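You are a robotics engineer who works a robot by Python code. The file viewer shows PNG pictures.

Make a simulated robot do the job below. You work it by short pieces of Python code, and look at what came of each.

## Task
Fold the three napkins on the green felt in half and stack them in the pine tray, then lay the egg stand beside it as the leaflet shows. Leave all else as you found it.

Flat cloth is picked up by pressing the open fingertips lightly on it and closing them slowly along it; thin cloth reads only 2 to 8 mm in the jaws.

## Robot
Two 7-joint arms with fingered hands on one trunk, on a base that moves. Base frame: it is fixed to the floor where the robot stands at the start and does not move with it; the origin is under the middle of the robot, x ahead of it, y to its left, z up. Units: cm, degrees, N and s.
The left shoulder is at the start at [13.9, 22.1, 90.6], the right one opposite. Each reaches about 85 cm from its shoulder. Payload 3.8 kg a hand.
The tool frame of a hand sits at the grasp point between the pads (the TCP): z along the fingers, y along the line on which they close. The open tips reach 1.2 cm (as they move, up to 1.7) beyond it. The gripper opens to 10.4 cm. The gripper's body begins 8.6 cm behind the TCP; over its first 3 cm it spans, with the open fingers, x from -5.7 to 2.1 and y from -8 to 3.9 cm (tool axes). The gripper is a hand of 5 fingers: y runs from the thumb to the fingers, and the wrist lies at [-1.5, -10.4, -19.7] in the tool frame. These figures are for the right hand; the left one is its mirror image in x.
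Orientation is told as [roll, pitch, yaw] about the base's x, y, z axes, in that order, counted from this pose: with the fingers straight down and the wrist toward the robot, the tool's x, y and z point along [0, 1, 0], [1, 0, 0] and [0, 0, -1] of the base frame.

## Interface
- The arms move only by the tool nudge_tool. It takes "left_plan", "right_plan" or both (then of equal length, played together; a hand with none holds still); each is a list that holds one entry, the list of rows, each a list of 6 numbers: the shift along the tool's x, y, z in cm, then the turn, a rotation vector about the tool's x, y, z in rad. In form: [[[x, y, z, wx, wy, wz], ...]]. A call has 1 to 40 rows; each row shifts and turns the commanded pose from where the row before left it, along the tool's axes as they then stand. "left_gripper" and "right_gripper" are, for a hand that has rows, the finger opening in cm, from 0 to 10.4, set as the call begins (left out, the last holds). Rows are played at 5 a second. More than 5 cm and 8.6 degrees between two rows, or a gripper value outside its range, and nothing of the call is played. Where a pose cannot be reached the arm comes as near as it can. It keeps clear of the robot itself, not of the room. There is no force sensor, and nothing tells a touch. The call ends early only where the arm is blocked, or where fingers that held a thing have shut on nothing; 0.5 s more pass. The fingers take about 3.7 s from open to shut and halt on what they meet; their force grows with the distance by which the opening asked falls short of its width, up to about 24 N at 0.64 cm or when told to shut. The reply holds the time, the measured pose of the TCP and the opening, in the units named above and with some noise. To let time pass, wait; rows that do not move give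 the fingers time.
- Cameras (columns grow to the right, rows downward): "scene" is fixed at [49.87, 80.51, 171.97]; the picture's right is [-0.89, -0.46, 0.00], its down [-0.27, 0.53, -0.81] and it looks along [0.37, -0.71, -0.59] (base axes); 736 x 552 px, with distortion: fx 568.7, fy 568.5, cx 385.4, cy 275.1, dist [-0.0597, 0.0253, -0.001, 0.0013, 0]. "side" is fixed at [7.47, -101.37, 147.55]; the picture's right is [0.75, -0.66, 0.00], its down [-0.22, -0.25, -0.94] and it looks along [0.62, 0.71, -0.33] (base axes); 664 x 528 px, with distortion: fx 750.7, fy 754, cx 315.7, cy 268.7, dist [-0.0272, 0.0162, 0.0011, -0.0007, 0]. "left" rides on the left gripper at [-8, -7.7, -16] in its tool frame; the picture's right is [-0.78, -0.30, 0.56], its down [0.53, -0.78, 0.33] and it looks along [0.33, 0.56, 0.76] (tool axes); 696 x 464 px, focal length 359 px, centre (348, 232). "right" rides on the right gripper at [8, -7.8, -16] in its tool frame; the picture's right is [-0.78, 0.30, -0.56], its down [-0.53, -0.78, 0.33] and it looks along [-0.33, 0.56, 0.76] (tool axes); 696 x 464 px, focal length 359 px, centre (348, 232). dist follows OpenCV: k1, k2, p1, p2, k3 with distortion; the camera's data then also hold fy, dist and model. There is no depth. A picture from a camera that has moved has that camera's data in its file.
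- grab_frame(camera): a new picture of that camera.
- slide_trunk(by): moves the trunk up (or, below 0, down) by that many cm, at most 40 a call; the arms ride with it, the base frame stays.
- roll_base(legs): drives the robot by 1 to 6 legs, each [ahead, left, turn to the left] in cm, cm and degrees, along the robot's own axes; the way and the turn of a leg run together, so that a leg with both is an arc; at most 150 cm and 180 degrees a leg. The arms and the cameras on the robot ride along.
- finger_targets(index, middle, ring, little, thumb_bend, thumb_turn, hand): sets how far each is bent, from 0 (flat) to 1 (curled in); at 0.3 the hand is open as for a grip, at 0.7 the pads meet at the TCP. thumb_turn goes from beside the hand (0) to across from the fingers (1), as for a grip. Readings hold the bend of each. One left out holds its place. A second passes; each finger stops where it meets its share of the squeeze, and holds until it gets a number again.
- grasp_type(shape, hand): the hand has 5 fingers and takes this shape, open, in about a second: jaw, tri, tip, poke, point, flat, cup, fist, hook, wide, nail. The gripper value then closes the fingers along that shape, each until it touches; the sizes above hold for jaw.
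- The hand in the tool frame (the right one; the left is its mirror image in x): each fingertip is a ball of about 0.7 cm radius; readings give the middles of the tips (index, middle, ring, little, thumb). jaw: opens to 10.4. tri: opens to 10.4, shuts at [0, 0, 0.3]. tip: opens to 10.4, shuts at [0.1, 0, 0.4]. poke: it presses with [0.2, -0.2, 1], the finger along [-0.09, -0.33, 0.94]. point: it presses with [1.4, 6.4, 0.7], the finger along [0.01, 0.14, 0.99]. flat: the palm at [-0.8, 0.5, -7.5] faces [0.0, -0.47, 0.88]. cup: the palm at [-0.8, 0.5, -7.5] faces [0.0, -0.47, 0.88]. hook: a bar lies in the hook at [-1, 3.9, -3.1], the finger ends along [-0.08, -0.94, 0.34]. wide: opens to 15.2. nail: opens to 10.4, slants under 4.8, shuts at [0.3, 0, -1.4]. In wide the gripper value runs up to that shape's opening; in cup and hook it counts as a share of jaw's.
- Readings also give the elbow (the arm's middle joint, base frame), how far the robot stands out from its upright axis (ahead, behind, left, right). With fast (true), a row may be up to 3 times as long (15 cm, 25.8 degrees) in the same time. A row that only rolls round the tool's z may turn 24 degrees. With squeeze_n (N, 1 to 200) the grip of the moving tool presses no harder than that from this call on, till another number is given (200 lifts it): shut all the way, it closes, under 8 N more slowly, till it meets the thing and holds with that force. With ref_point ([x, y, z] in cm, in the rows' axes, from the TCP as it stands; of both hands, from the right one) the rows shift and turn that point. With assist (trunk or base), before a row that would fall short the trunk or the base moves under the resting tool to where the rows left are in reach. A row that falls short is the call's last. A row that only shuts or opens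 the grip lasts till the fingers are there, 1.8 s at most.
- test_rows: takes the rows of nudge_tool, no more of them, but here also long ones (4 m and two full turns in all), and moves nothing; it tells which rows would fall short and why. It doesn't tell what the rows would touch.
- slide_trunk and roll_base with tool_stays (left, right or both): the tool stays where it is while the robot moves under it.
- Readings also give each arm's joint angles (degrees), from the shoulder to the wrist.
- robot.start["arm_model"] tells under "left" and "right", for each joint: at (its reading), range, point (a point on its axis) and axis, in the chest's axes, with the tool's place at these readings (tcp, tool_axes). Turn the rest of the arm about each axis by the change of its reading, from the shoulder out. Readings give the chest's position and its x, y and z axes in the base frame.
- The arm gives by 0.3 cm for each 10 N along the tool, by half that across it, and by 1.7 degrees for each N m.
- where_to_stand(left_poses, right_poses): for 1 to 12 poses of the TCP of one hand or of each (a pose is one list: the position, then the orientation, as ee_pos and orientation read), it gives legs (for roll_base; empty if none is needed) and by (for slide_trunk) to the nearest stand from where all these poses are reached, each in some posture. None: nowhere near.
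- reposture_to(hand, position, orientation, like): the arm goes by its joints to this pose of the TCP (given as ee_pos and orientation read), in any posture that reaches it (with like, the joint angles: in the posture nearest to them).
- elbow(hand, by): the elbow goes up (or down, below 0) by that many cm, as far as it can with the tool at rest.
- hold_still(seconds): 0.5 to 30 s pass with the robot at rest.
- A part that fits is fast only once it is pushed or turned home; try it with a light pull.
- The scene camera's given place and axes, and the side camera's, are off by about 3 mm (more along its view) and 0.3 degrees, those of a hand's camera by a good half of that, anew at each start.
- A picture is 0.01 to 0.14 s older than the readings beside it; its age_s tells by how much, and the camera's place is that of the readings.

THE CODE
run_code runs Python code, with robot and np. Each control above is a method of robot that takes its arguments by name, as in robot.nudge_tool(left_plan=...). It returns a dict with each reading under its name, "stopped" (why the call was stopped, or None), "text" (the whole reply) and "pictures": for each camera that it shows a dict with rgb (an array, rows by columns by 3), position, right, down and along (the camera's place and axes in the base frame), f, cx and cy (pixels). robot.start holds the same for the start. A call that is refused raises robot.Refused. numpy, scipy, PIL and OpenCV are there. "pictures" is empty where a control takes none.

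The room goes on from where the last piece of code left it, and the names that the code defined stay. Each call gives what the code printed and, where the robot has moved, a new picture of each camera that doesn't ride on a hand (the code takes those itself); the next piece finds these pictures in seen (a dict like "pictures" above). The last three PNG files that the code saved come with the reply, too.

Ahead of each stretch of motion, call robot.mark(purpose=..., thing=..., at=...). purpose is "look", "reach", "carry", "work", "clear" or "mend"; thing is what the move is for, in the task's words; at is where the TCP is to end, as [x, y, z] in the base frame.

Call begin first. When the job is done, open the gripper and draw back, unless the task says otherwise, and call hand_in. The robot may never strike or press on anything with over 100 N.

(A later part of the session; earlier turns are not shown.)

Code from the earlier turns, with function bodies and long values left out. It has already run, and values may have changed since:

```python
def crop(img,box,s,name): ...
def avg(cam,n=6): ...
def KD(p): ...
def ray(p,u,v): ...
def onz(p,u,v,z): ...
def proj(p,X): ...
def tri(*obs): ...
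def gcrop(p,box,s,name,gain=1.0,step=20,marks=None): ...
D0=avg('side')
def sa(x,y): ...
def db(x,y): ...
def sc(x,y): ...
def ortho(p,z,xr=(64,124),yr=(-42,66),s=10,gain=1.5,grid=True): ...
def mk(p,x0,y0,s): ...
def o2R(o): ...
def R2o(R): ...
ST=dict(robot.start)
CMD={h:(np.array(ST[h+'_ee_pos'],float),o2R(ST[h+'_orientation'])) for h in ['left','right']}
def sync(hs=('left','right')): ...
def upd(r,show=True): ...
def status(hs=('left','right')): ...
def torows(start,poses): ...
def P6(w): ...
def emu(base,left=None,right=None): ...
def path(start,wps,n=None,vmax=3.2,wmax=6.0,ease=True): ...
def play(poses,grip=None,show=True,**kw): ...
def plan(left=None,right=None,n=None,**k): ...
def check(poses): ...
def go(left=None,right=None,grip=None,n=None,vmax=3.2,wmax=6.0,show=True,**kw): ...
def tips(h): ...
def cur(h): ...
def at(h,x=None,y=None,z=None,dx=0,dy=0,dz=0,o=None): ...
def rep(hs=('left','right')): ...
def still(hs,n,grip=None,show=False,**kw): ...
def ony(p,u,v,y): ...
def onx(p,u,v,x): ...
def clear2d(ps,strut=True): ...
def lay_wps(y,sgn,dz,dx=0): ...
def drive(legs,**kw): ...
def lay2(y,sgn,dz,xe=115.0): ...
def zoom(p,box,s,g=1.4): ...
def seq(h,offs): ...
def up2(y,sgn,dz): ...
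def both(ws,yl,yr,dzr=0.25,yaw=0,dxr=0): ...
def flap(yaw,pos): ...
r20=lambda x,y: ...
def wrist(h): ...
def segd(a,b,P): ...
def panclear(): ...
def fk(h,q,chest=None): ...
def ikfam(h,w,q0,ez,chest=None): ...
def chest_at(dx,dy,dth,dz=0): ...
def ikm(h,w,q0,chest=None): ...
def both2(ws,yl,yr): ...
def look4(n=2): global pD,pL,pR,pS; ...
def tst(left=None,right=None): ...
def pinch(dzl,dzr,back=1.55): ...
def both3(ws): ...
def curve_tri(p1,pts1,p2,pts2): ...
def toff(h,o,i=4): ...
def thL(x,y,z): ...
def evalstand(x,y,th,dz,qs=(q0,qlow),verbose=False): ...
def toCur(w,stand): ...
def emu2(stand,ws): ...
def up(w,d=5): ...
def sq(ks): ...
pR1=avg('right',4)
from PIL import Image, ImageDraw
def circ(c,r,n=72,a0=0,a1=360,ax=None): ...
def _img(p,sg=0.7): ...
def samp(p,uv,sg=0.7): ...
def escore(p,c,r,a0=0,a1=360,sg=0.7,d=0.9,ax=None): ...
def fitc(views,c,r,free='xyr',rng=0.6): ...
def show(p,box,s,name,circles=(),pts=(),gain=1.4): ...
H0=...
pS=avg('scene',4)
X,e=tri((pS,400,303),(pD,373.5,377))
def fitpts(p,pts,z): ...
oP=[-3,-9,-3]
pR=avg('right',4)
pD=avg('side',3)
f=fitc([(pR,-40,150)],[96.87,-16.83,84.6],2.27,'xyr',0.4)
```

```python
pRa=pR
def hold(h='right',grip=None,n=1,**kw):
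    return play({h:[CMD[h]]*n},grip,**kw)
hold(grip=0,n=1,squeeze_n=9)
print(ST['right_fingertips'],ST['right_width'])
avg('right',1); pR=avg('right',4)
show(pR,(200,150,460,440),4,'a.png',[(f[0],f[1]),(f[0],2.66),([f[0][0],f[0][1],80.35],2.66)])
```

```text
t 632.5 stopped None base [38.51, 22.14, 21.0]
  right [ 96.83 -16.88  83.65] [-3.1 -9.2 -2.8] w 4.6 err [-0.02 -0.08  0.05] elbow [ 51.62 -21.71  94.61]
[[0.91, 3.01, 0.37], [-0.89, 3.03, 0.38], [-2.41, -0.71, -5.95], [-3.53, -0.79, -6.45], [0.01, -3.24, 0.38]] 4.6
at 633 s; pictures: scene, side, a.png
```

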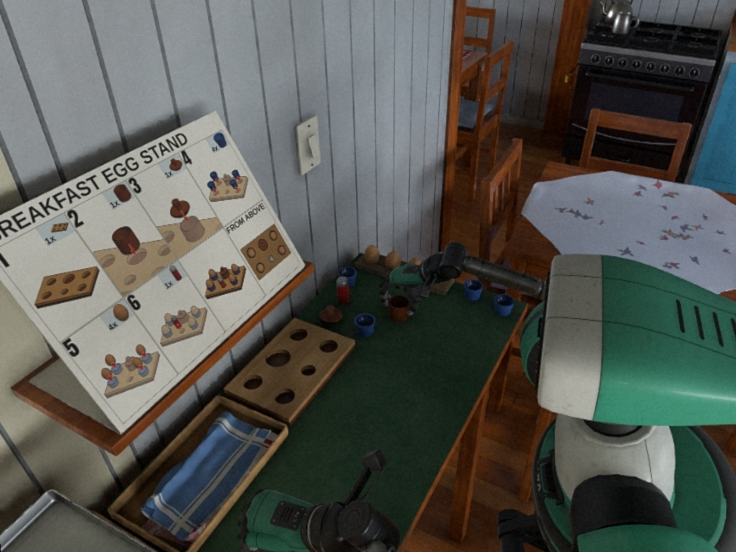

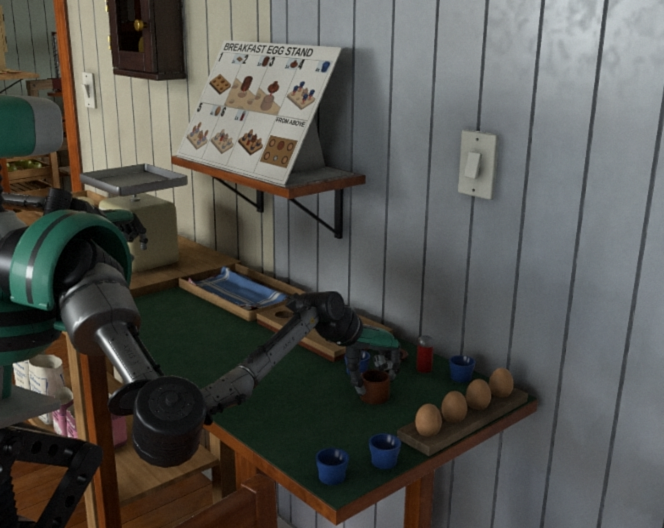

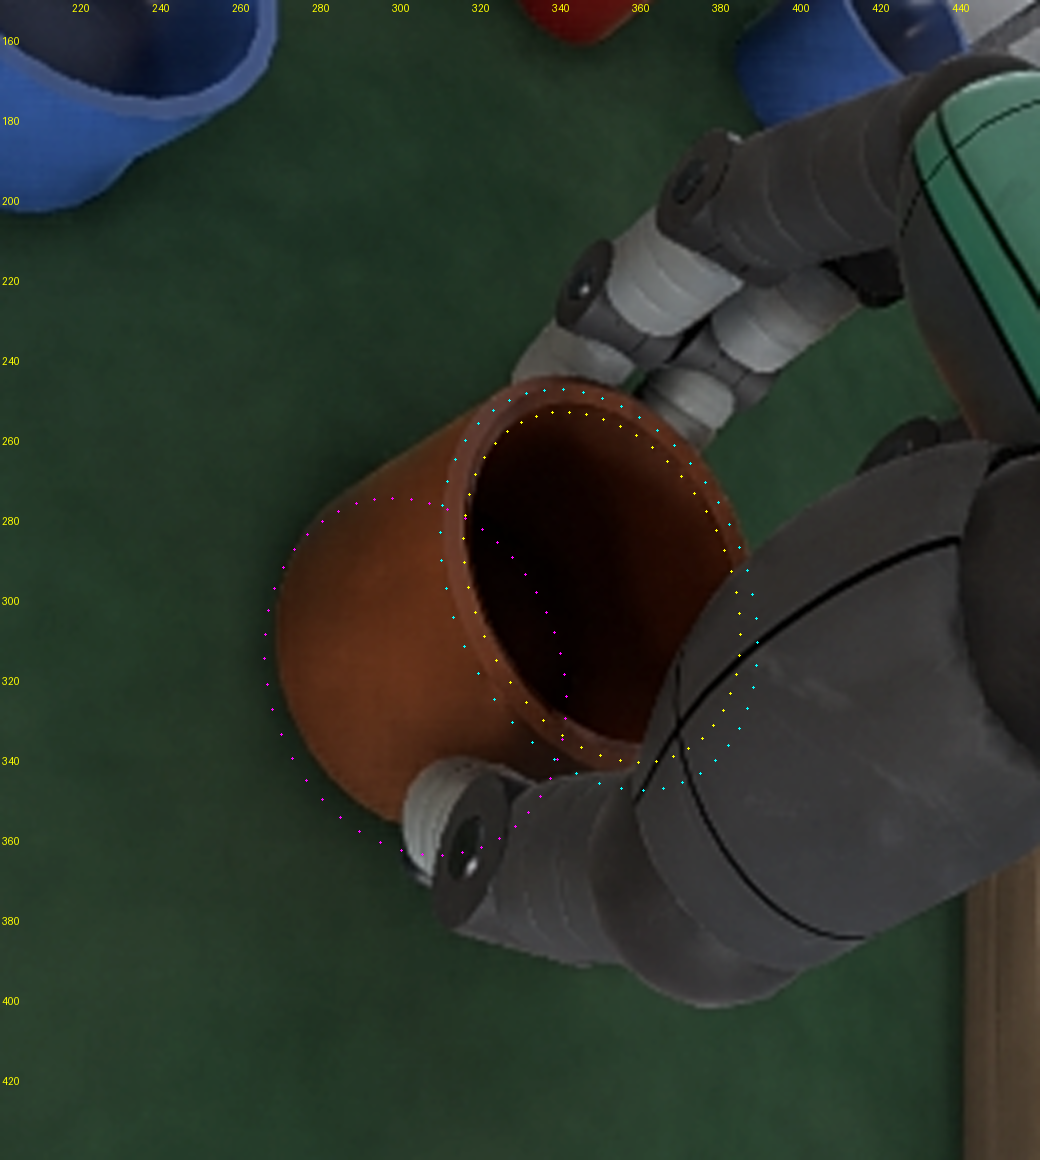

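```python
def handsph(w):
    a=w/2+0.7; S=[]
    def cap(p,q,r0,r1,n=4,tag=''):
        for t in np.linspace(0,1,n): S.append((np.array(p)*(1-t)+np.array(q)*t,r0*(1-t)+r1*t,tag))
    pip=2.6+0.62*w/2
    for x in (0.87,-0.9):
        cap([x,a,0.4],[x*1.1,pip,-4.0],0.72,1.0,5,'finger'); cap([x*1.1,pip,-4.0],[x*1.2,3.4,-8.4],1.0,1.25,4,'finger')
    cap([0,-a,0.3],[0,-a-0.9,-1.8],0.8,1.05,3,'thumb'); cap([0,-a-0.9,-1.8],[0.2,-3.2-0.3*w,-5.2],1.05,1.4,4,'thumb'); cap([0.2,-3.2-0.3*w,-5.2],[0.3,-3.5,-10],1.6,2.0,4,'thumb')
    for x,z in ((-2.7,-4.6),(-4.6,-5.2)):
        cap([x*0.85,-0.7,z-1],[x,0.8,z+0.3],0.8,1.0,3,'curled'); cap([x,0.8,z+0.3],[x,2.6,z-0.6],1.0,1.1,3,'curled'); cap([x,2.6,z-0.6],[x,2.8,-8.6],1.1,1.2,3,'curled')
    for x in (0.3,-1.8,-3.9): cap([x,2.2,-8.8],[x*0.5-0.8,-4.5,-12],1.9,2.2,5,'palm')
    cap([-1.5,-6,-13.5],[-1.5,-10.4,-19.7],3.4,5.0,4,'wrist'); S.append((np.array([-5,-10.4,-19.7]),4.2,'wrist')); S.append((np.array([2,-10.4,-19.7]),4.2,'wrist'))
    S.append((np.array([8.4,-8.5,-17]),2.9,'cam')); cap([2,-7.5,-14.5],[8,-8.5,-17],1,1,3,'cam')
    return S
def boxd(P,lo,hi):
    d=np.maximum(np.array(lo)-P,P-np.array(hi)); return np.linalg.norm(np.maximum(d,0),axis=-1)+np.minimum(d.max(-1),0)
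def cyld(P,c,r,z1):
    d=np.stack([np.linalg.norm(P[...,:2]-np.array(c[:2]),axis=-1)-r,P[...,2]-z1],-1); return np.linalg.norm(np.maximum(d,0),axis=-1)+np.minimum(d.max(-1),0)
def capd(P,a,b_,r):
    a=np.array(a,float);b_=np.array(b_,float); t=np.clip(((P-a)@(b_-a))/((b_-a)@(b_-a)),0,1); return np.linalg.norm(P-a-t[...,None]*(b_-a),axis=-1)-r
# things, in the right hand's frame
OBJ={'lid':[('cyl',(111.3,-8.15),2.8,81.9),('cyl',(111.3,-8.15),0.95,83.9)],'shaker':[('cyl',(112.4,-15.5),1.47,87.3)],
'C':[('cyl',(101.75,-7.65),2.38,84.0)],'D':[('cyl',(114.9,-22.4),2.38,84.0)],'B':[('cyl',(83.1,-32.4),2.38,84.0)],'A':[('cyl',(74.1,-30.1),2.38,84.0)],
'rack':[('box',(89.9,-36,80),(117,-28.7,82.3))]}
for i,x in enumerate((93.4,100.1,106.7,113.3)): OBJ['e%d'%(i+1)]=[('cap',(x,-32.6,83.7),(x,-32.6,84.9),2.17)]
FIX={'shelf':[('box',(100.4,12.1,111.2),(121,57.4,114))],'strut':[('cap',(103,18.5,111.3),(120,18.5,98.3),0.7),('cap',(119.6,18.5,97.5),(119.6,18.5,111),0.9)],
'wall':[('box',(120.1,-38,0),(130,100,200))],'board':[('box',(100.9,-1.7,80),(117.8,24.4,82.85))],'tray':[('box',(99.4,25.3,80),(118.1,56,83.1))],'felt':[('box',(69.7,-36.3,70),(120,56,80.42))]}
def objd(P,o):
    return np.min([ (cyld(P,*s[1:]) if s[0]=='cyl' else boxd(P,*s[1:]) if s[0]=='box' else capd(P,*s[1:])) for s in o],axis=0)
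def clear3(ps,w,skip=(),load=None,thr=2.5):
    """load: list of (tool point, radius) spheres of the held thing"""
    S=handsph(w)+[(np.array(c,float),r,'load') for c,r in (load or [])]
    C=np.array([s[0] for s in S]); r=np.array([s[1] for s in S]); P=np.array([p+C@R.T for p,R in ps]); out=[]
    for k,o in {**FIX,**OBJ}.items():
        if k in skip: continue
        d=objd(P,o)-r; i,j=np.unravel_index(d.argmin(),d.shape)
        if d[i,j]<thr: out.append((round(float(d[i,j]),2),k,S[j][2],int(i)))
    return sorted(out)
def ring(cz,r,pose,rs=0.1):
    p,R=pose; return [(R.T@(X-p),rs) for X in circ(cz,r-rs,16)+[0,0,rs]]
pose=CMD['right']; ldP=ring([96.85,-16.9,80.4],2.62,pose)
oH=[-3,-9,15]
W=[[96.9,-16.6,86.6]+oP,[99,-8,88.6,-3,-9,2],[105,5,88.3,-3,-9,11],[111.5,10.7,87.1]+oH,[113.2,11.3,86.8]+oH]
ps=plan(right=W,vmax=3.0)
print(len(ps['right']),clear3(ps['right'][2:],4.7,load=ldP),check(ps))
```

```text
18 [(0.75, 'board', 'load', 15), (1.31, 'C', 'load', 3), (2.44, 'wall', 'finger', 15)] True
at 633 s; pictures: scene, side
```

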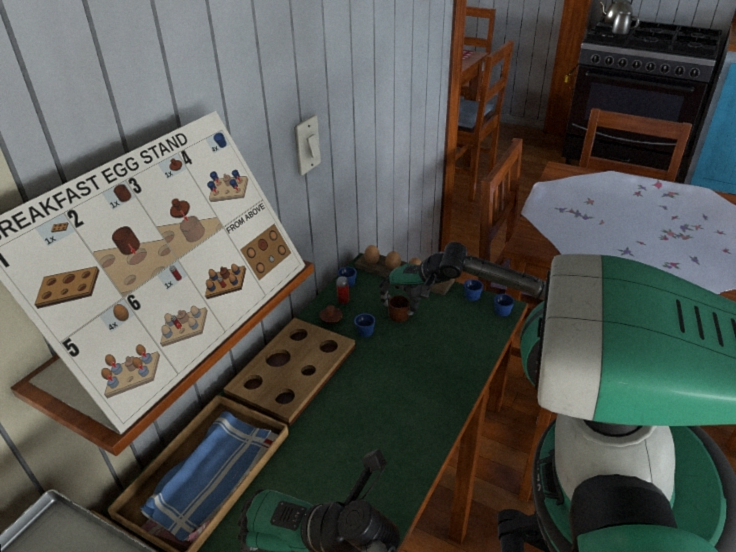

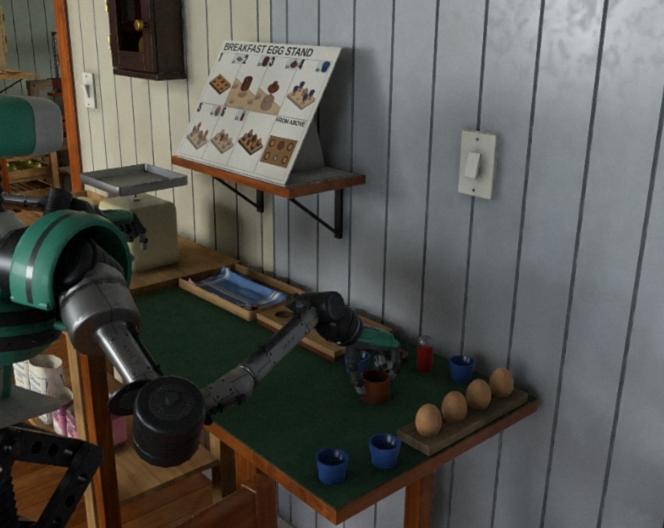

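```python
robot.mark(purpose='carry',thing='pot of the egg stand',at=[113.2,11.3,84.9])
W=[[96.9,-16.6,86.6]+oP,[98,-9,89.0,-3,-9,2],[104.5,4.5,88.5,-3,-9,11],[111.5,10.7,87.1]+oH,[113.2,11.3,86.8]+oH]
go(right=W,vmax=3.0)
avg('right',1); pR=avg('right',4); pS=avg('scene',4); pD=avg('side',4)
print(ST['right_fingertips'],ST['right_joint angles'])
fs={k:fitc([(pR,0,360)],[c[0]+0.45,c[1],82.85],r+0.02,'xyr',0.5) for k,(c,r) in H0.items() if k in('FL','NL','S')}
print(fs)
show(pR,(0,0,696,464),2,'a.png',[(v[0],v[1]) for v in fs.values()])
```

```text
t 637.2 stopped None base [38.51, 22.14, 21.0]
  right [113.17  11.26  86.83] [-3.1 -9.2 15.2] w 4.6 err [-0.03 -0.04  0.03] elbow [ 76.01 -12.   115.89]
[[0.83, 2.89, 0.35], [-0.89, 3.03, 0.38], [-2.51, -0.34, -6.63], [-3.72, -0.44, -7.19], [0.01, -3.24, 0.38]] [-42.5, 122.8, 37.8, 91.9, 66.1, -34.6, 56.1]
{'FL': (array([113.64,  20.07,  82.85]), 2.1, 1.92), 'NL': (array([105.27,  20.15,  82.85]), 2.12, 1.36), 'S': (array([104.98,  11.73,  82.85]), 1.59, 1.34)}
at 637 s; pictures: scene, side, a.png
```

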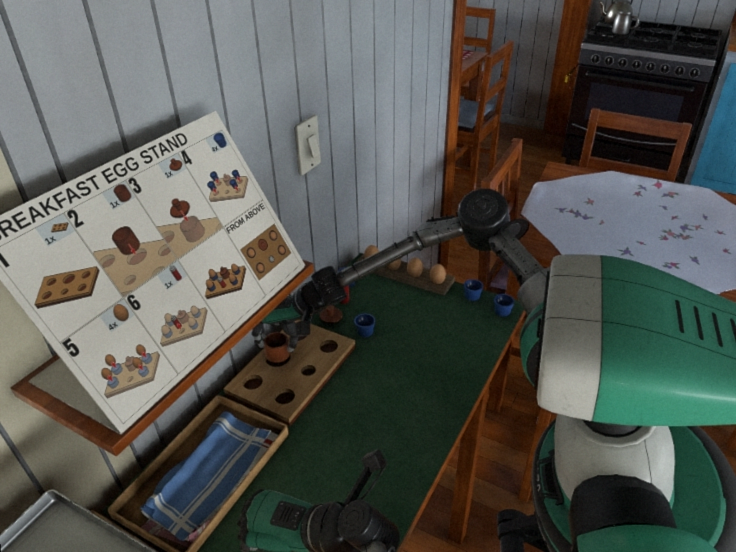

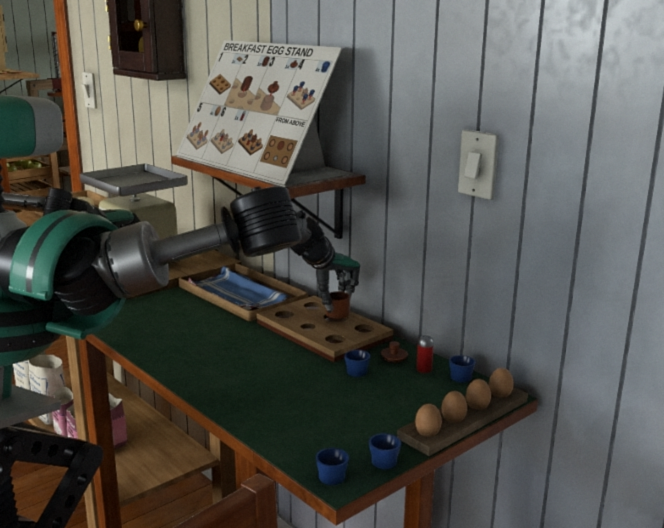

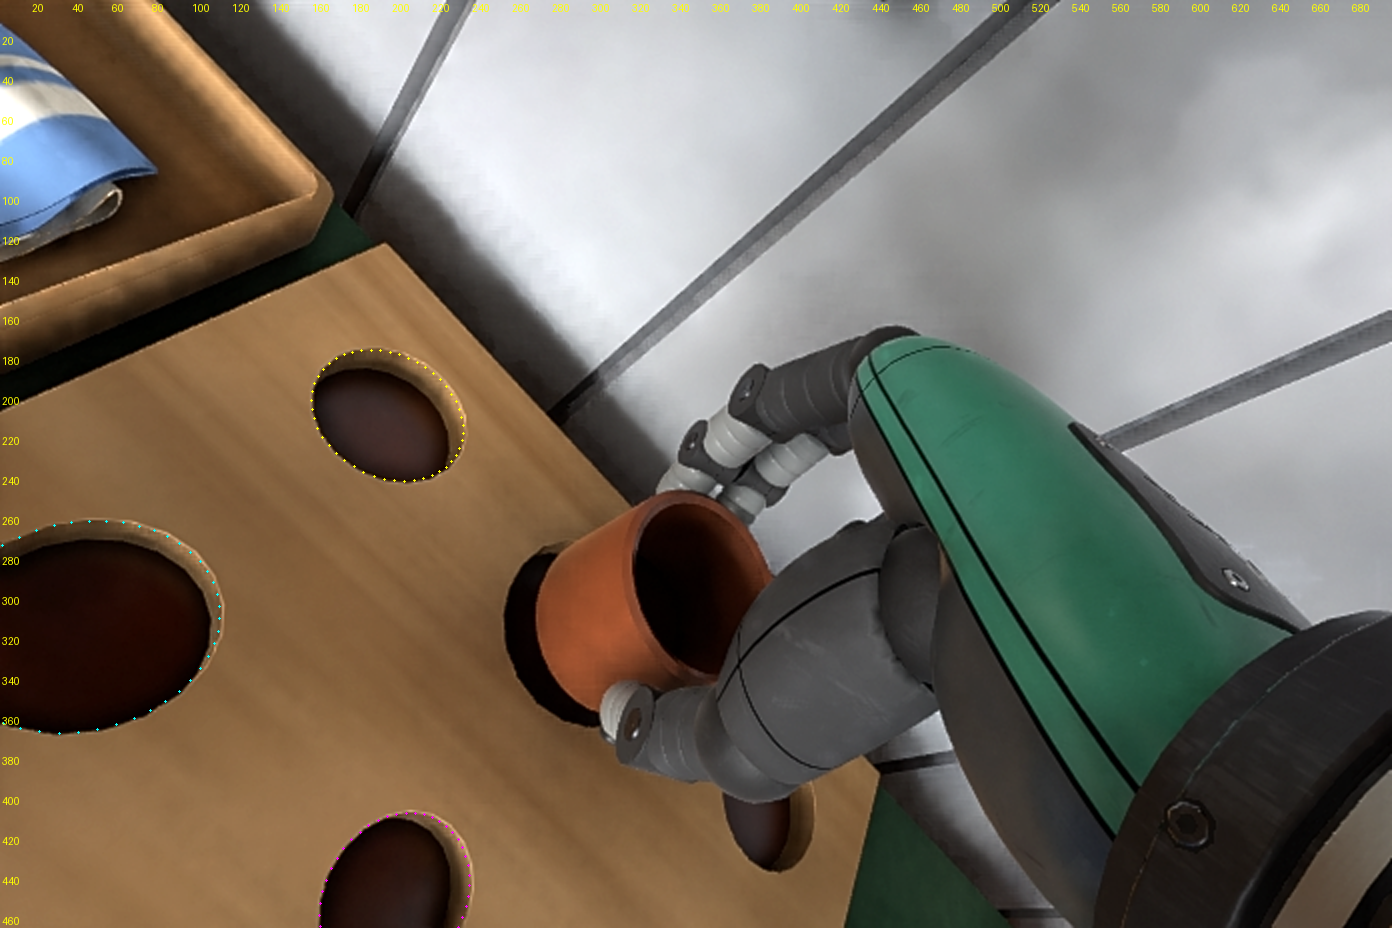

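```python
def az(p,c): 
    d=np.array(p['position'][:2])-np.array(c[:2]); return np.degrees(np.arctan2(d[1],d[0]))
a=az(pR,(113.2,11.3)); print(a)
for zb in (82.6,82.85):
    h=fitc([(pR,a-100,a+45)],[113.3,11.4,zb],2.82,'xy',0.4); print('hole',h, fitc([(pR,0,360)],[113.7,20.1,zb],2.12,'xyr',0.4),fitc([(pR,-100,70)],[105.3,20.1,zb],2.12,'xyr',0.4))
rim=fitc([(pR,-30,170)],[113.25,11.25,87.8],2.62,'xyz',0.3); print('rim',rim)
rin=fitc([(pR,60,200)],[113.25,11.25,87.8],2.27,'xyz',0.3); print('rin',rin)
bt=fitc([(pR,a-85,a+35)],[113.25,11.25,83.6],2.6,'xy',0.3); print('bottom',bt)
show(pR,(230,220,410,400),6,'a.png',[(h[0],h[1]),(rim[0],rim[1]),(bt[0],bt[1])])
pD=avg('side',12)
hd=fitc([(D0,0,360)],[112.8,11.25,82.55],2.8,'xy',0.3); print(hd)
I1=show(pD,(310,280,370,335),9,None,[],gain=2.0); I2=show(D0,(310,280,370,335),9,None,[(hd[0],hd[1])],gain=2.0)
Image.fromarray(np.hstack([np.array(I1),np.array(I2)])).save('b.png')
```

```text
154.59709156982683
hole (array([113.27,  11.55,  82.6 ]), 2.82, 2.58) (array([113.82,  20.11,  82.6 ]), 2.13, 1.92) (array([105.13,  20.03,  82.6 ]), 1.99, 2.56)
hole (array([113.14,  11.59,  82.85]), 2.82, 2.6) (array([113.71,  20.07,  82.85]), 2.14, 1.9) (array([105.08,  19.99,  82.85]), 1.97, 2.56)
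rim (array([114.16,  10.94,  87.06]), 2.62, 1.63)
rin (array([113.17,  11.16,  87.76]), 2.27, 2.4)
bottom (array([113.28,  11.31,  83.6 ]), 2.6, 2.52)
(array([112.52,  11.15,  82.55]), 2.8, 1.5)
at 637 s; pictures: a.png, b.png
```

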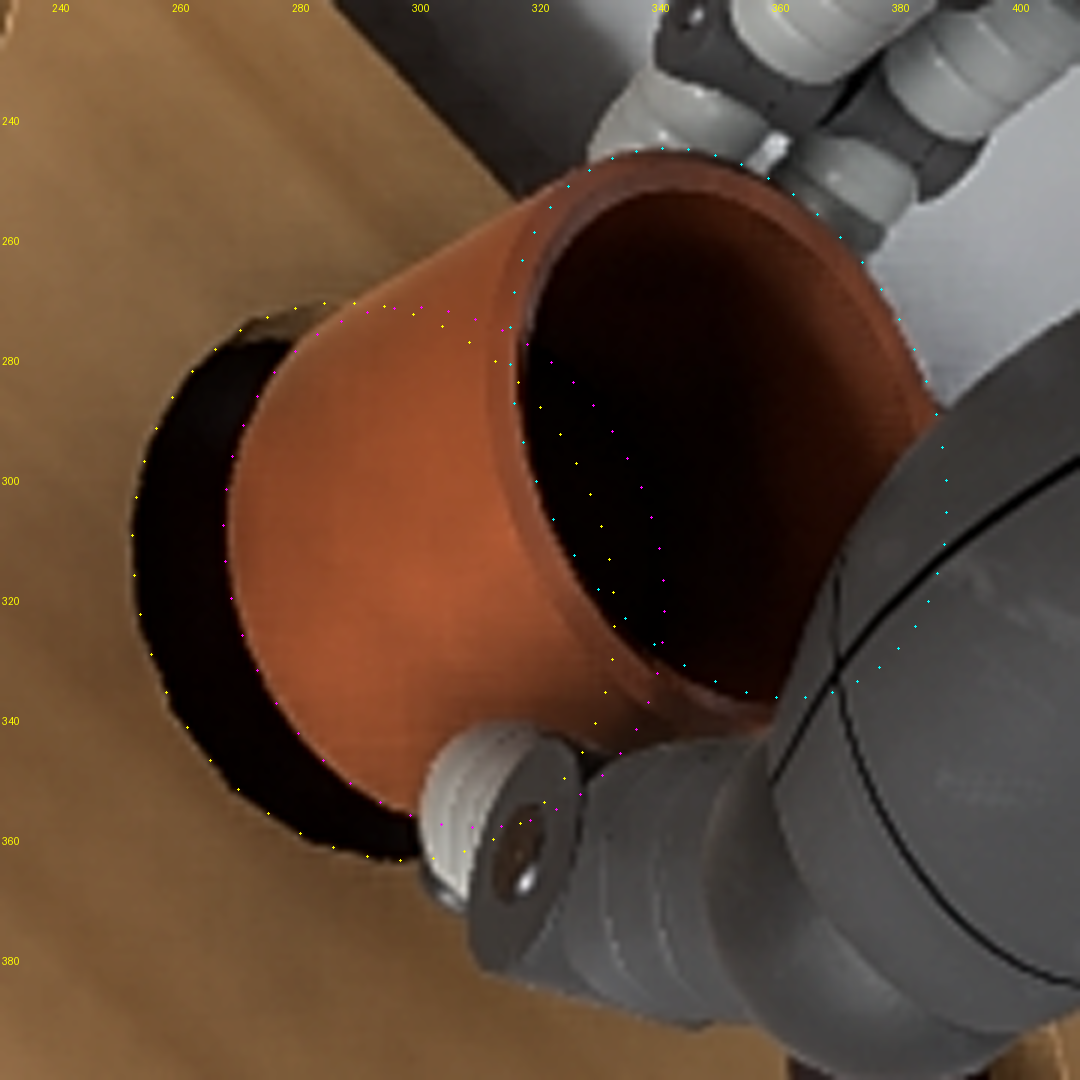

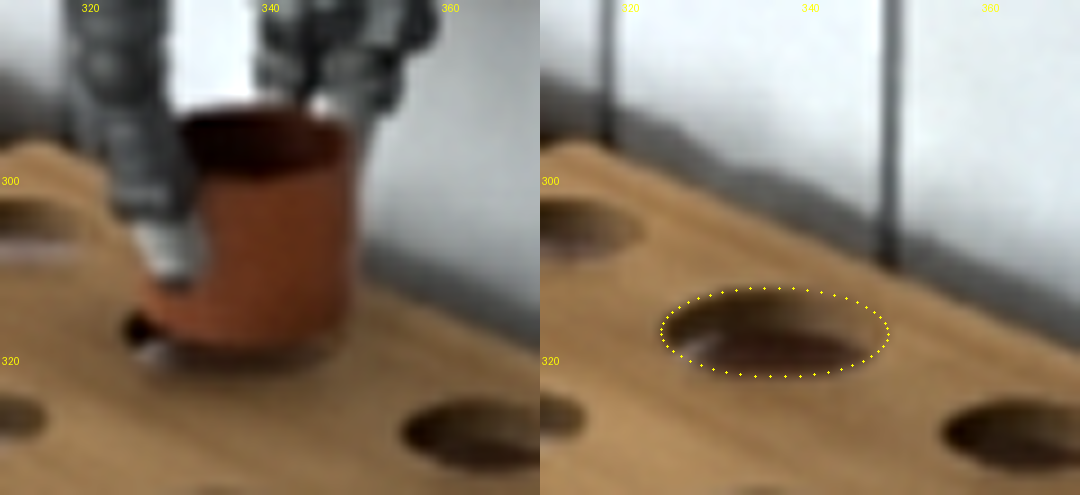

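```python
tx,ty=113.08,11.55
go(right=[[tx,ty,86.4]+oH,[tx,ty,85.5]+oH],vmax=0.5)
print(ST['right_fingertips'])
```

```text
t 638.7 stopped None base [38.51, 22.14, 21.0]
  right [113.03  11.44  85.47] [-3.1 -9.1 15.3] w 4.6 err [-0.05 -0.11 -0.03] elbow [ 76.31 -11.8  115.51]
[[0.83, 2.89, 0.35], [-0.89, 3.03, 0.38], [-2.51, -0.34, -6.63], [-3.72, -0.44, -7.19], [0.01, -3.24, 0.38]]
at 639 s; pictures: scene, side
```

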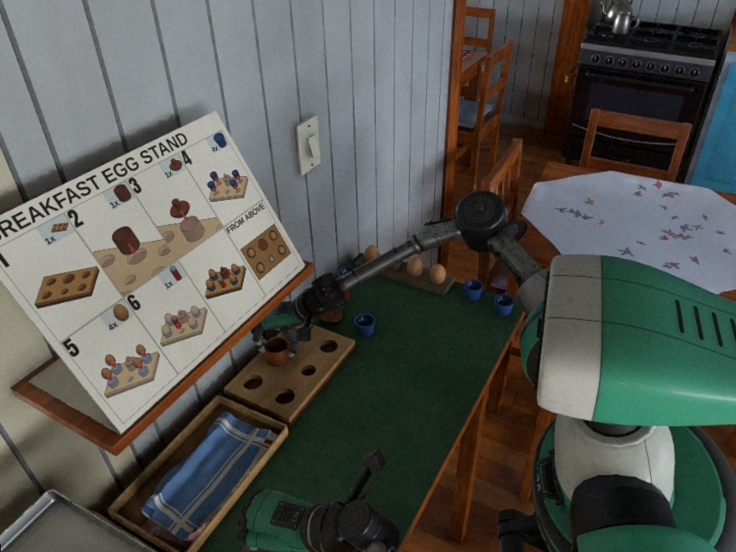

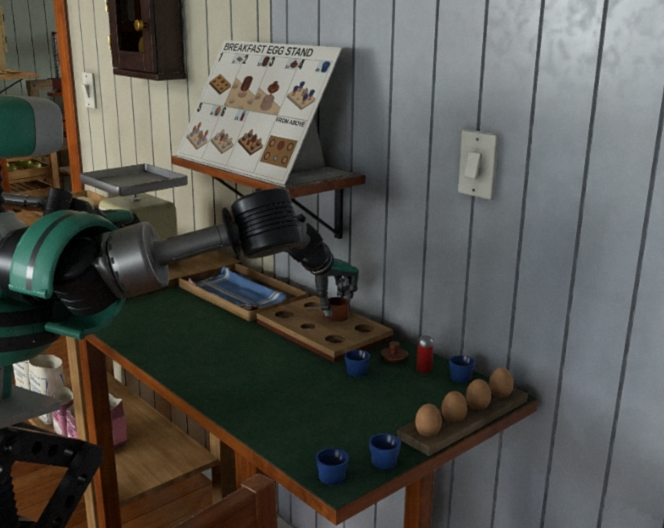

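```python
go(right=[[tx,ty,84.75]+oH],n=3)
print(ST['right_fingertips'])
avg('right',1); pR=avg('right',4)
show(pR,(230,220,410,400),5,'a.png',[])
```

```text
t 639.4 stopped None base [38.51, 22.14, 21.0]
  right [113.09  11.49  84.84] [-3.1 -9.1 15.2] w 4.6 err [ 0.01 -0.06  0.09] elbow [ 76.51 -11.59 115.31]
[[0.83, 2.89, 0.35], [-0.89, 3.03, 0.38], [-2.51, -0.34, -6.63], [-3.72, -0.44, -7.19], [0.01, -3.24, 0.38]]
at 639 s; pictures: scene, side, a.png
```

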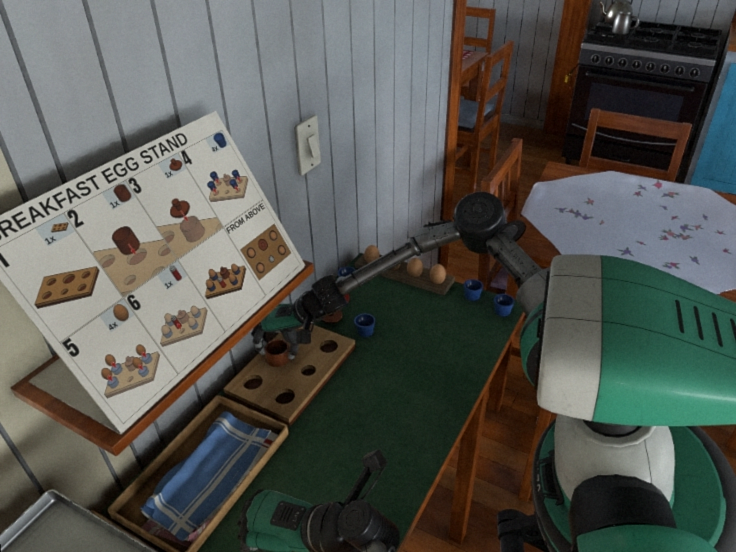

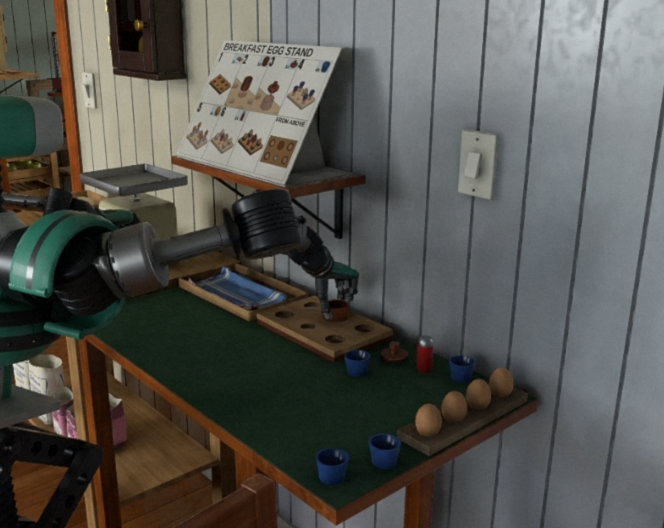

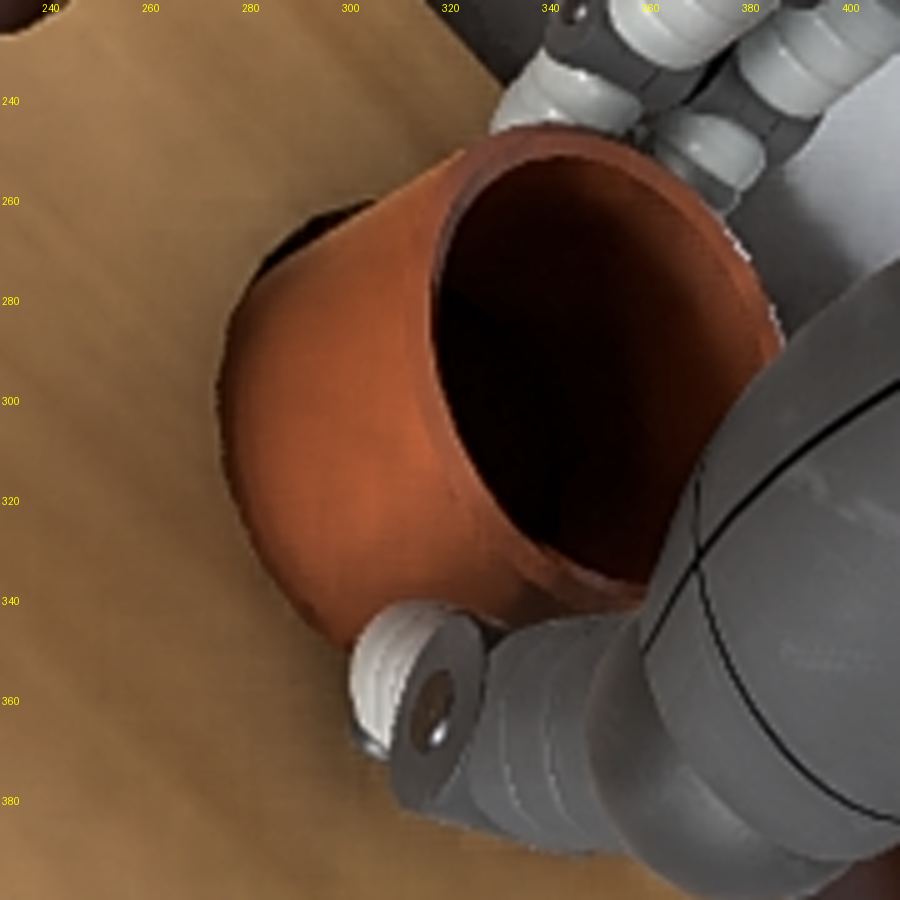

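```python
OBJ['pot']=[('cyl',(113.15,11.5),2.65,85.8)]
for o in [(-3,-9,15),(-3,-9,25),(-3,-7,30),(-5,-5,35),(0,-5,35),(-3,-4,45),(0,-7,25),(0,-9,20),(-3,-11,10),(3,-6,25)]:
    a=clear3([P6([113.15,11.5,89.6,*o])],2.0,skip=('pot','board'),thr=3.5)
    b_=clear3([P6([111.3,-8.15,83.6,*o])],3.4,skip=('lid','felt','board'),thr=3.5)
    print(o,a,b_)
```

```text
(-3, -9, 15) [(-0.04, 'shelf', 'wrist', 0), (3.17, 'wall', 'curled', 0)] [(1.25, 'shaker', 'curled', 0), (2.73, 'C', 'thumb', 0)]
(-3, -9, 25) [(1.07, 'shelf', 'wrist', 0), (2.56, 'wall', 'curled', 0)] [(1.51, 'shaker', 'curled', 0), (3.06, 'C', 'thumb', 0)]
(-3, -7, 30) [(1.33, 'shelf', 'wrist', 0), (2.11, 'wall', 'curled', 0)] [(1.83, 'shaker', 'curled', 0), (3.39, 'C', 'thumb', 0)]
(-5, -5, 35) [(1.26, 'shelf', 'wrist', 0), (1.83, 'wall', 'curled', 0), (3.43, 'strut', 'finger', 0)] [(2.37, 'shaker', 'curled', 0)]
(0, -5, 35) [(1.44, 'wall', 'curled', 0), (2.36, 'shelf', 'wrist', 0)] [(2.02, 'shaker', 'curled', 0), (3.29, 'wall', 'curled', 0)]
(-3, -4, 45) [(1.28, 'wall', 'curled', 0), (2.89, 'shelf', 'cam', 0), (3.48, 'strut', 'finger', 0)] [(2.79, 'shaker', 'curled', 0), (3.13, 'wall', 'curled', 0)]
(0, -7, 25) [(1.12, 'shelf', 'wrist', 0), (2.21, 'wall', 'curled', 0)] [(1.32, 'shaker', 'curled', 0), (3.28, 'C', 'thumb', 0)]
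(0, -9, 20) [(0.83, 'shelf', 'wrist', 0), (2.72, 'wall', 'curled', 0)] [(1.04, 'shaker', 'curled', 0), (2.96, 'C', 'thumb', 0)]
(-3, -11, 10) [(0.43, 'shelf', 'wrist', 0), (3.46, 'wall', 'finger', 0)] [(1.2, 'shaker', 'curled', 0), (2.48, 'C', 'thumb', 0)]
(3, -6, 25) [(1.61, 'shelf', 'wrist', 0), (1.89, 'wall', 'curled', 0)] [(1.11, 'shaker', 'curled', 0), (3.43, 'C', 'thumb', 0)]
at 639 s; pictures: none, as the robot has not moved
```

```python
def showhand(p,box,s,name,w,gain=1.8):
    I=show(p,box,s,None,gain=gain); D=ImageDraw.Draw(I); pos,R=P6(list(ST['right_ee_pos'])+list(ST['right_orientation']))
    for c,r,t in handsph(w):
        X=pos+R@c-np.array([0.45,0.1,0.27]); u,v=(proj(p,X)[0]-box[:2]+0.5)*s-0.5; rr=r*p['f']/np.linalg.norm(X-np.array(p['position']))*s
        D.ellipse([u-rr,v-rr,u+rr,v+rr],outline={'wrist':'yellow','cam':'red','curled':'cyan'}.get(t,'lime'))
    for a,b_ in [((100.4,12.1,111.2),(120,12.1,111.2)),((100.4,12.1,111.2),(100.4,57.4,111.2)),((103,18.5,111.3),(120,18.5,98.3))]:
        uv=(proj(p,[a,b_])-box[:2]+0.5)*s-0.5; D.line([tuple(uv[0]),tuple(uv[1])],fill='magenta')
    I.save(name)
pS=avg('scene',4); pD=avg('side',4)
showhand(pD,(250,160,400,330),6,'a.png',4.7); showhand(pS,(230,240,400,380),6,'b.png',4.7)
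```

```text
at 639 s; pictures: a.png, b.png
```

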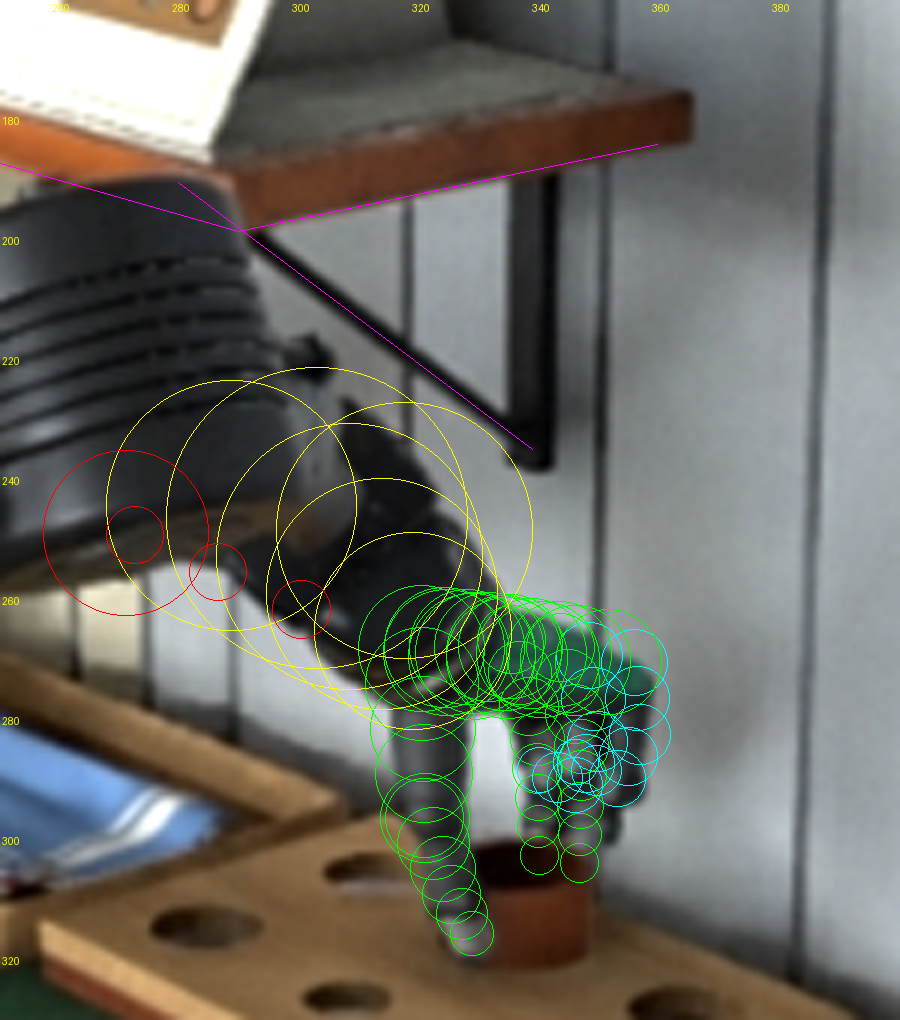

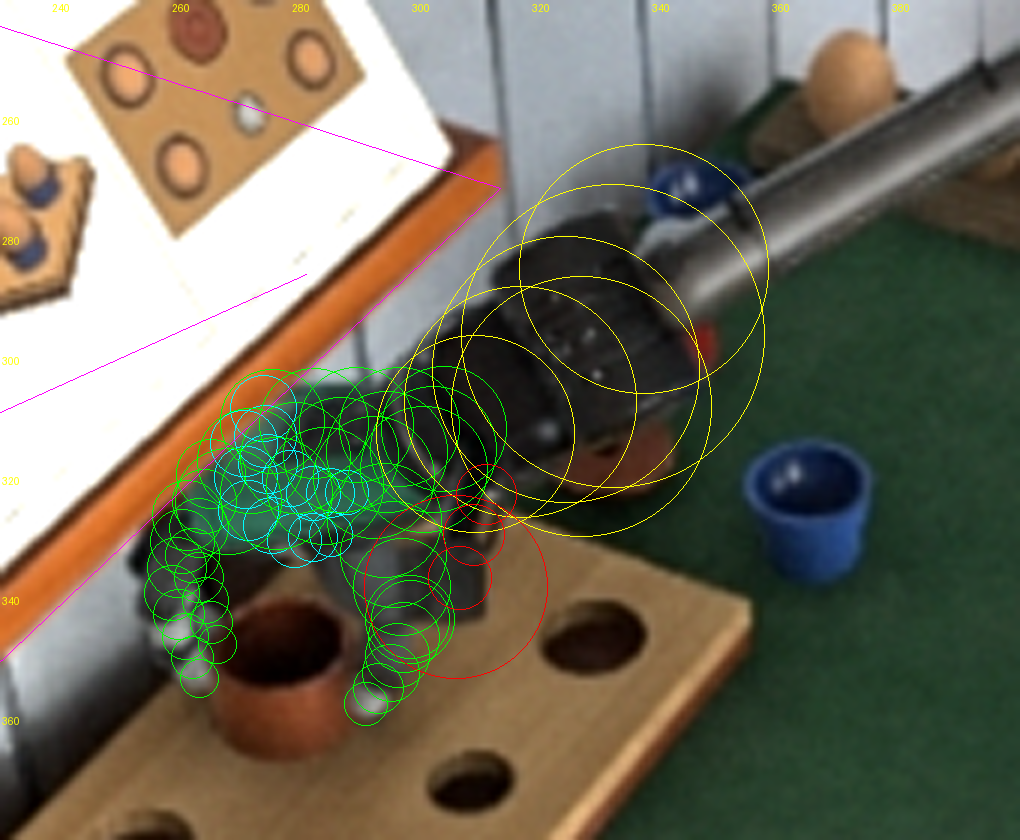

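```python
def handsph(w):
    a=w/2+0.7; S=[]
    def cap(p,q,r0,r1,n=4,tag=''):
        for t in np.linspace(0,1,n): S.append((np.array(p)*(1-t)+np.array(q)*t,r0*(1-t)+r1*t,tag))
    pip=3.1+0.62*w/2; dip=a+1.1
    for x in (0.87,-0.9):
        cap([x,a,0.4],[x,dip,-1.4],0.72,0.9,3,'finger'); cap([x,dip,-1.4],[x*1.1,pip,-4.2],0.9,1.0,4,'finger'); cap([x*1.1,pip,-4.2],[x*1.2,3.4,-8.4],1.0,1.25,4,'finger')
    cap([0,-a,0.3],[0,-a-0.9,-1.8],0.8,1.05,3,'thumb'); cap([0,-a-0.9,-1.8],[0.2,-3.2-0.3*w,-5.2],1.05,1.4,4,'thumb'); cap([0.2,-3.2-0.3*w,-5.2],[0.3,-3.5,-10],1.6,1.8,4,'thumb')
    for x,z in ((-2.7,-4.6),(-4.5,-5.2)):
        cap([x*0.85,-0.7,z-1],[x,0.8,z+0.3],0.8,1.0,3,'curled'); cap([x,0.8,z+0.3],[x,2.4,z-0.6],1.0,1.0,3,'curled'); cap([x,2.4,z-0.6],[x,2.6,-8.6],1.0,1.1,3,'curled')
    for x in (0.3,-1.8,-3.9): cap([x,2.0,-8.8],[x*0.5-0.8,-4.5,-12],1.8,2.2,5,'palm')
    cap([-1.5,-6,-13.5],[-1.5,-10.4,-19.7],3.3,4.6,4,'wrist'); S.append((np.array([-3.5,-10.4,-19.7]),3.6,'wrist')); S.append((np.array([0.5,-10.4,-19.7]),3.6,'wrist'))
    S.append((np.array([8.2,-8.2,-16.6]),2.3,'cam')); cap([2,-7.5,-14.5],[8,-8.5,-17],1,1,3,'cam')
    return S
FIX['wall']=[('box',(120.8,-38,0),(130,100,200))]
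oL_=[-3,-6,30]
W=[[113.1,11.5,88.3,-3,-9,17],[111.5,3,89,-3,-7,25],[111.2,-7,88.2]+oL_,[111.3,-8.15,86.6]+oL_]
ps=plan(right=W,vmax=2.8)
print(len(ps['right']),clear3(ps['right'],6.0),check(ps))
robot.mark(purpose='clear',thing='pot of the egg stand',at=[113.1,11.5,88.3])
hold(grip=6.2,n=1)
print(ST['right_fingertips'])
robot.mark(purpose='reach',thing='lid of the pot',at=[111.3,-8.15,83.6])
play(ps)
avg('right',1); pR=avg('right',4); pS=avg('scene',4); pD=avg('side',4)
for z in (81.5,81.8): print(fitc([(pR,0,360)],[111.3,-8.15,z],2.8,'xyr',0.5))
show(pR,(0,0,696,464),2,'a.png',[])
```

```text
13 [(0.2, 'pot', 'thumb', 1), (0.72, 'board', 'thumb', 0), (2.23, 'wall', 'finger', 1), (2.39, 'shelf', 'wrist', 2)] True
t 640.9 stopped None base [38.51, 22.14, 21.0]
  right [113.03  11.44  84.74] [-3.1 -9.1 15.2] w 6.19 err [-0.05 -0.11 -0.01] elbow [ 76.52 -11.69 115.3 ]
[[0.82, 3.76, 0.39], [-0.83, 3.86, 0.4], [-2.49, -0.64, -5.69], [-3.75, -0.67, -6.41], [0.01, -3.92, 0.28]]
t 644.0 stopped None base [38.51, 22.14, 21.0]
  right [111.27  -8.26  86.64] [-2.8 -6.  29.9] w 6.19 err [-0.03 -0.11  0.04] elbow [ 68.59 -20.37 110.  ]
(array([111.41,  -7.84,  81.5 ]), 2.8, 1.72)
(array([111.22,  -7.8 ,  81.8 ]), 2.76, 1.72)
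at 644 s; pictures: scene, side, a.png
```

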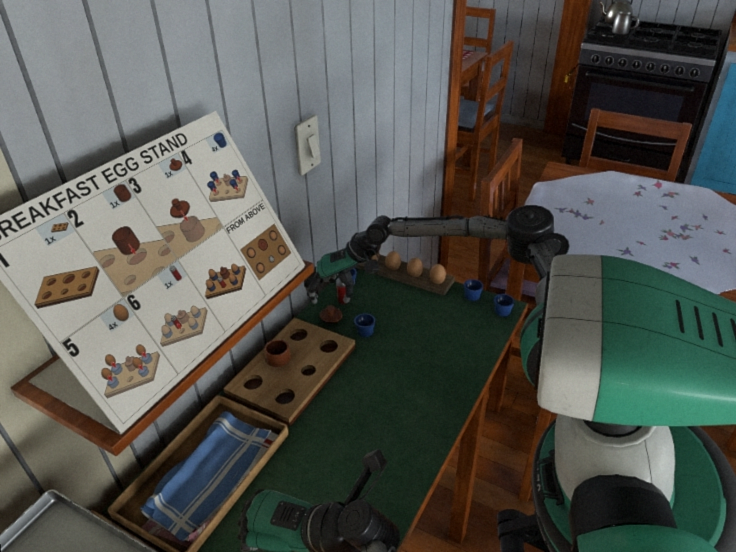

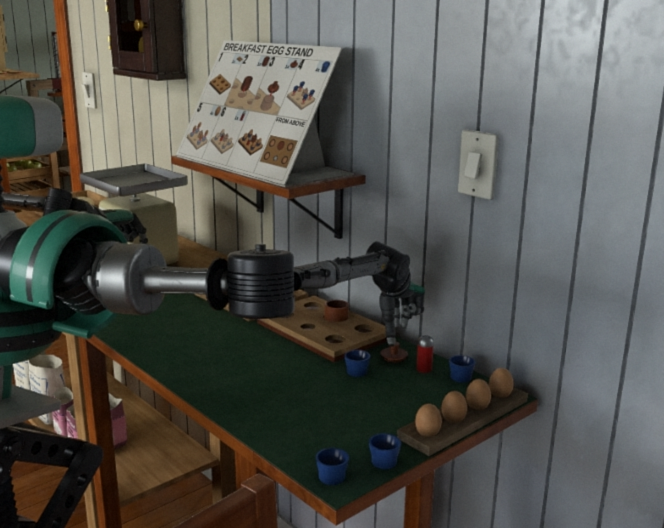

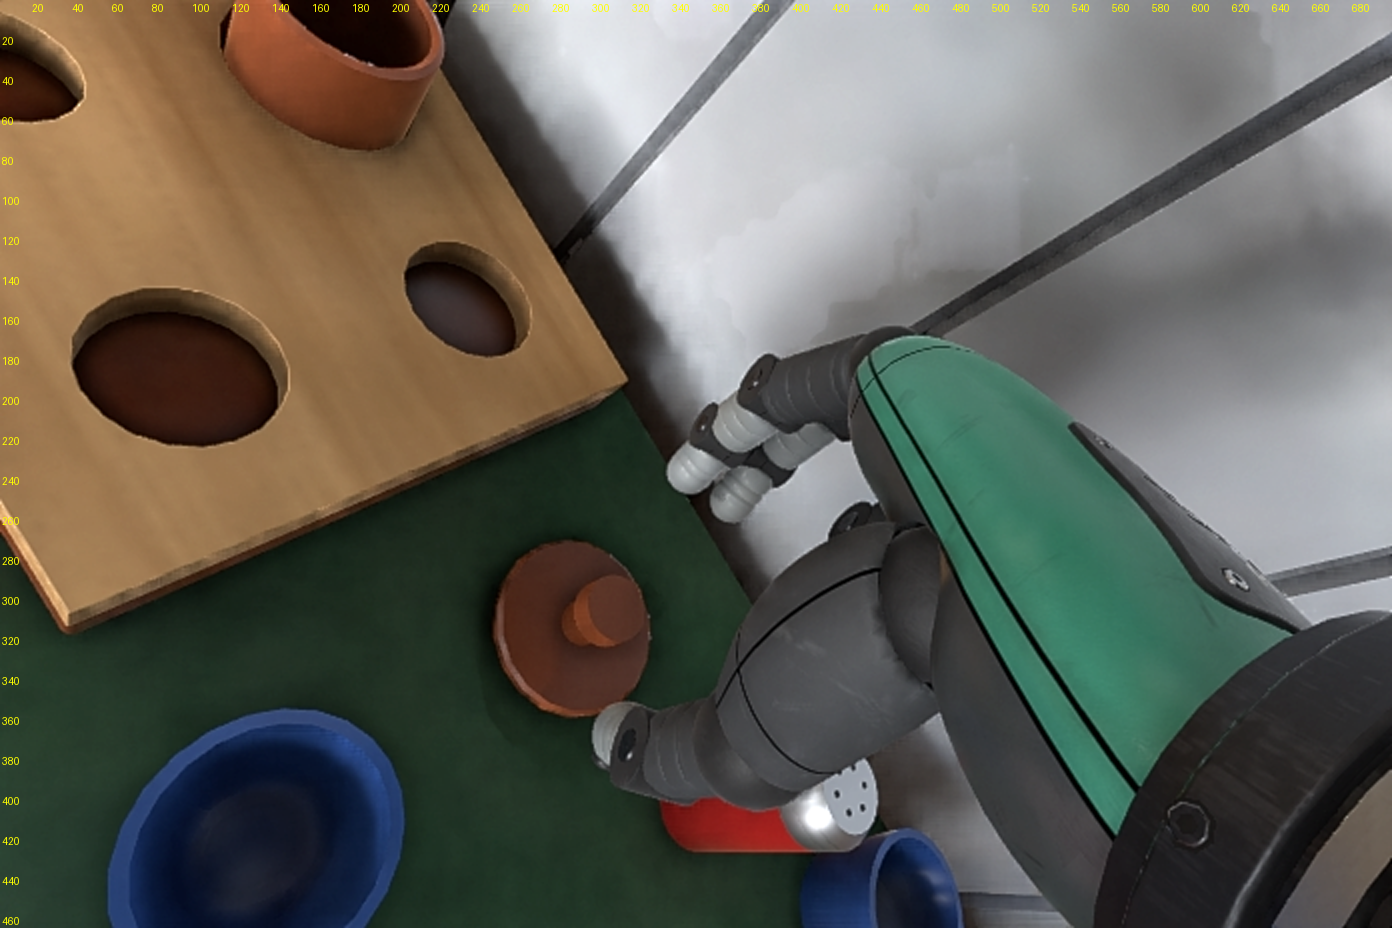

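```python
for z in (81.6,81.8,82.0): 
    print('disc top',fitpts(pR,[(283,269.5),(252.5,310),(262,341),(288,356.5),(324.5,312),(310,278.5),(262,279)],z))
for z in (83.5,83.8,84.1):
    print('knob',fitpts(pR,[(305,287),(322.5,304),(309,322),(292.5,304),(296,292),(317,292)],z))
k=fitc([(pR,0,360)],[111.3,-7.85,83.8],0.9,'xyr',0.3); print(k)
show(pR,(235,255,345,370),8,'a.png',[(k[0],k[1]),([k[0][0],k[0][1],82.9],k[1]),([k[0][0],k[0][1],81.8],2.75)],gain=2)
pD=avg('side',10)
show(pD,(372,330,416,370),20,'b.png',[([111,-8.15,83.5],0.9),([111,-8.15,81.5],2.75),([111,-8.15,80.15],2.1)],gain=2.2)
```

```text
disc top (array([111.54,  -7.86,  81.6 ]), 2.73, array([ 0.01, -0.11,  0.03,  0.07, -0.11,  0.09,  0.01]))
disc top (array([111.41,  -7.84,  81.8 ]), 2.7, array([ 0.01, -0.11,  0.03,  0.07, -0.11,  0.09,  0.01]))
disc top (array([111.28,  -7.81,  82.  ]), 2.67, array([ 0.01, -0.1 ,  0.03,  0.07, -0.11,  0.08,  0.01]))
knob (array([111.54,  -7.94,  83.5 ]), 1.07, array([-0.01, -0.  , -0.01,  0.02, -0.01,  0.01]))
knob (array([111.33,  -7.9 ,  83.8 ]), 1.05, array([-0.01, -0.  , -0.01,  0.01, -0.01,  0.01]))
knob (array([111.11,  -7.85,  84.1 ]), 1.03, array([-0.01, -0.  , -0.01,  0.01, -0.01,  0.01]))
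(array([111.39,  -7.86,  83.8 ]), 1.01, 1.06)
at 644 s; pictures: a.png, b.png
```

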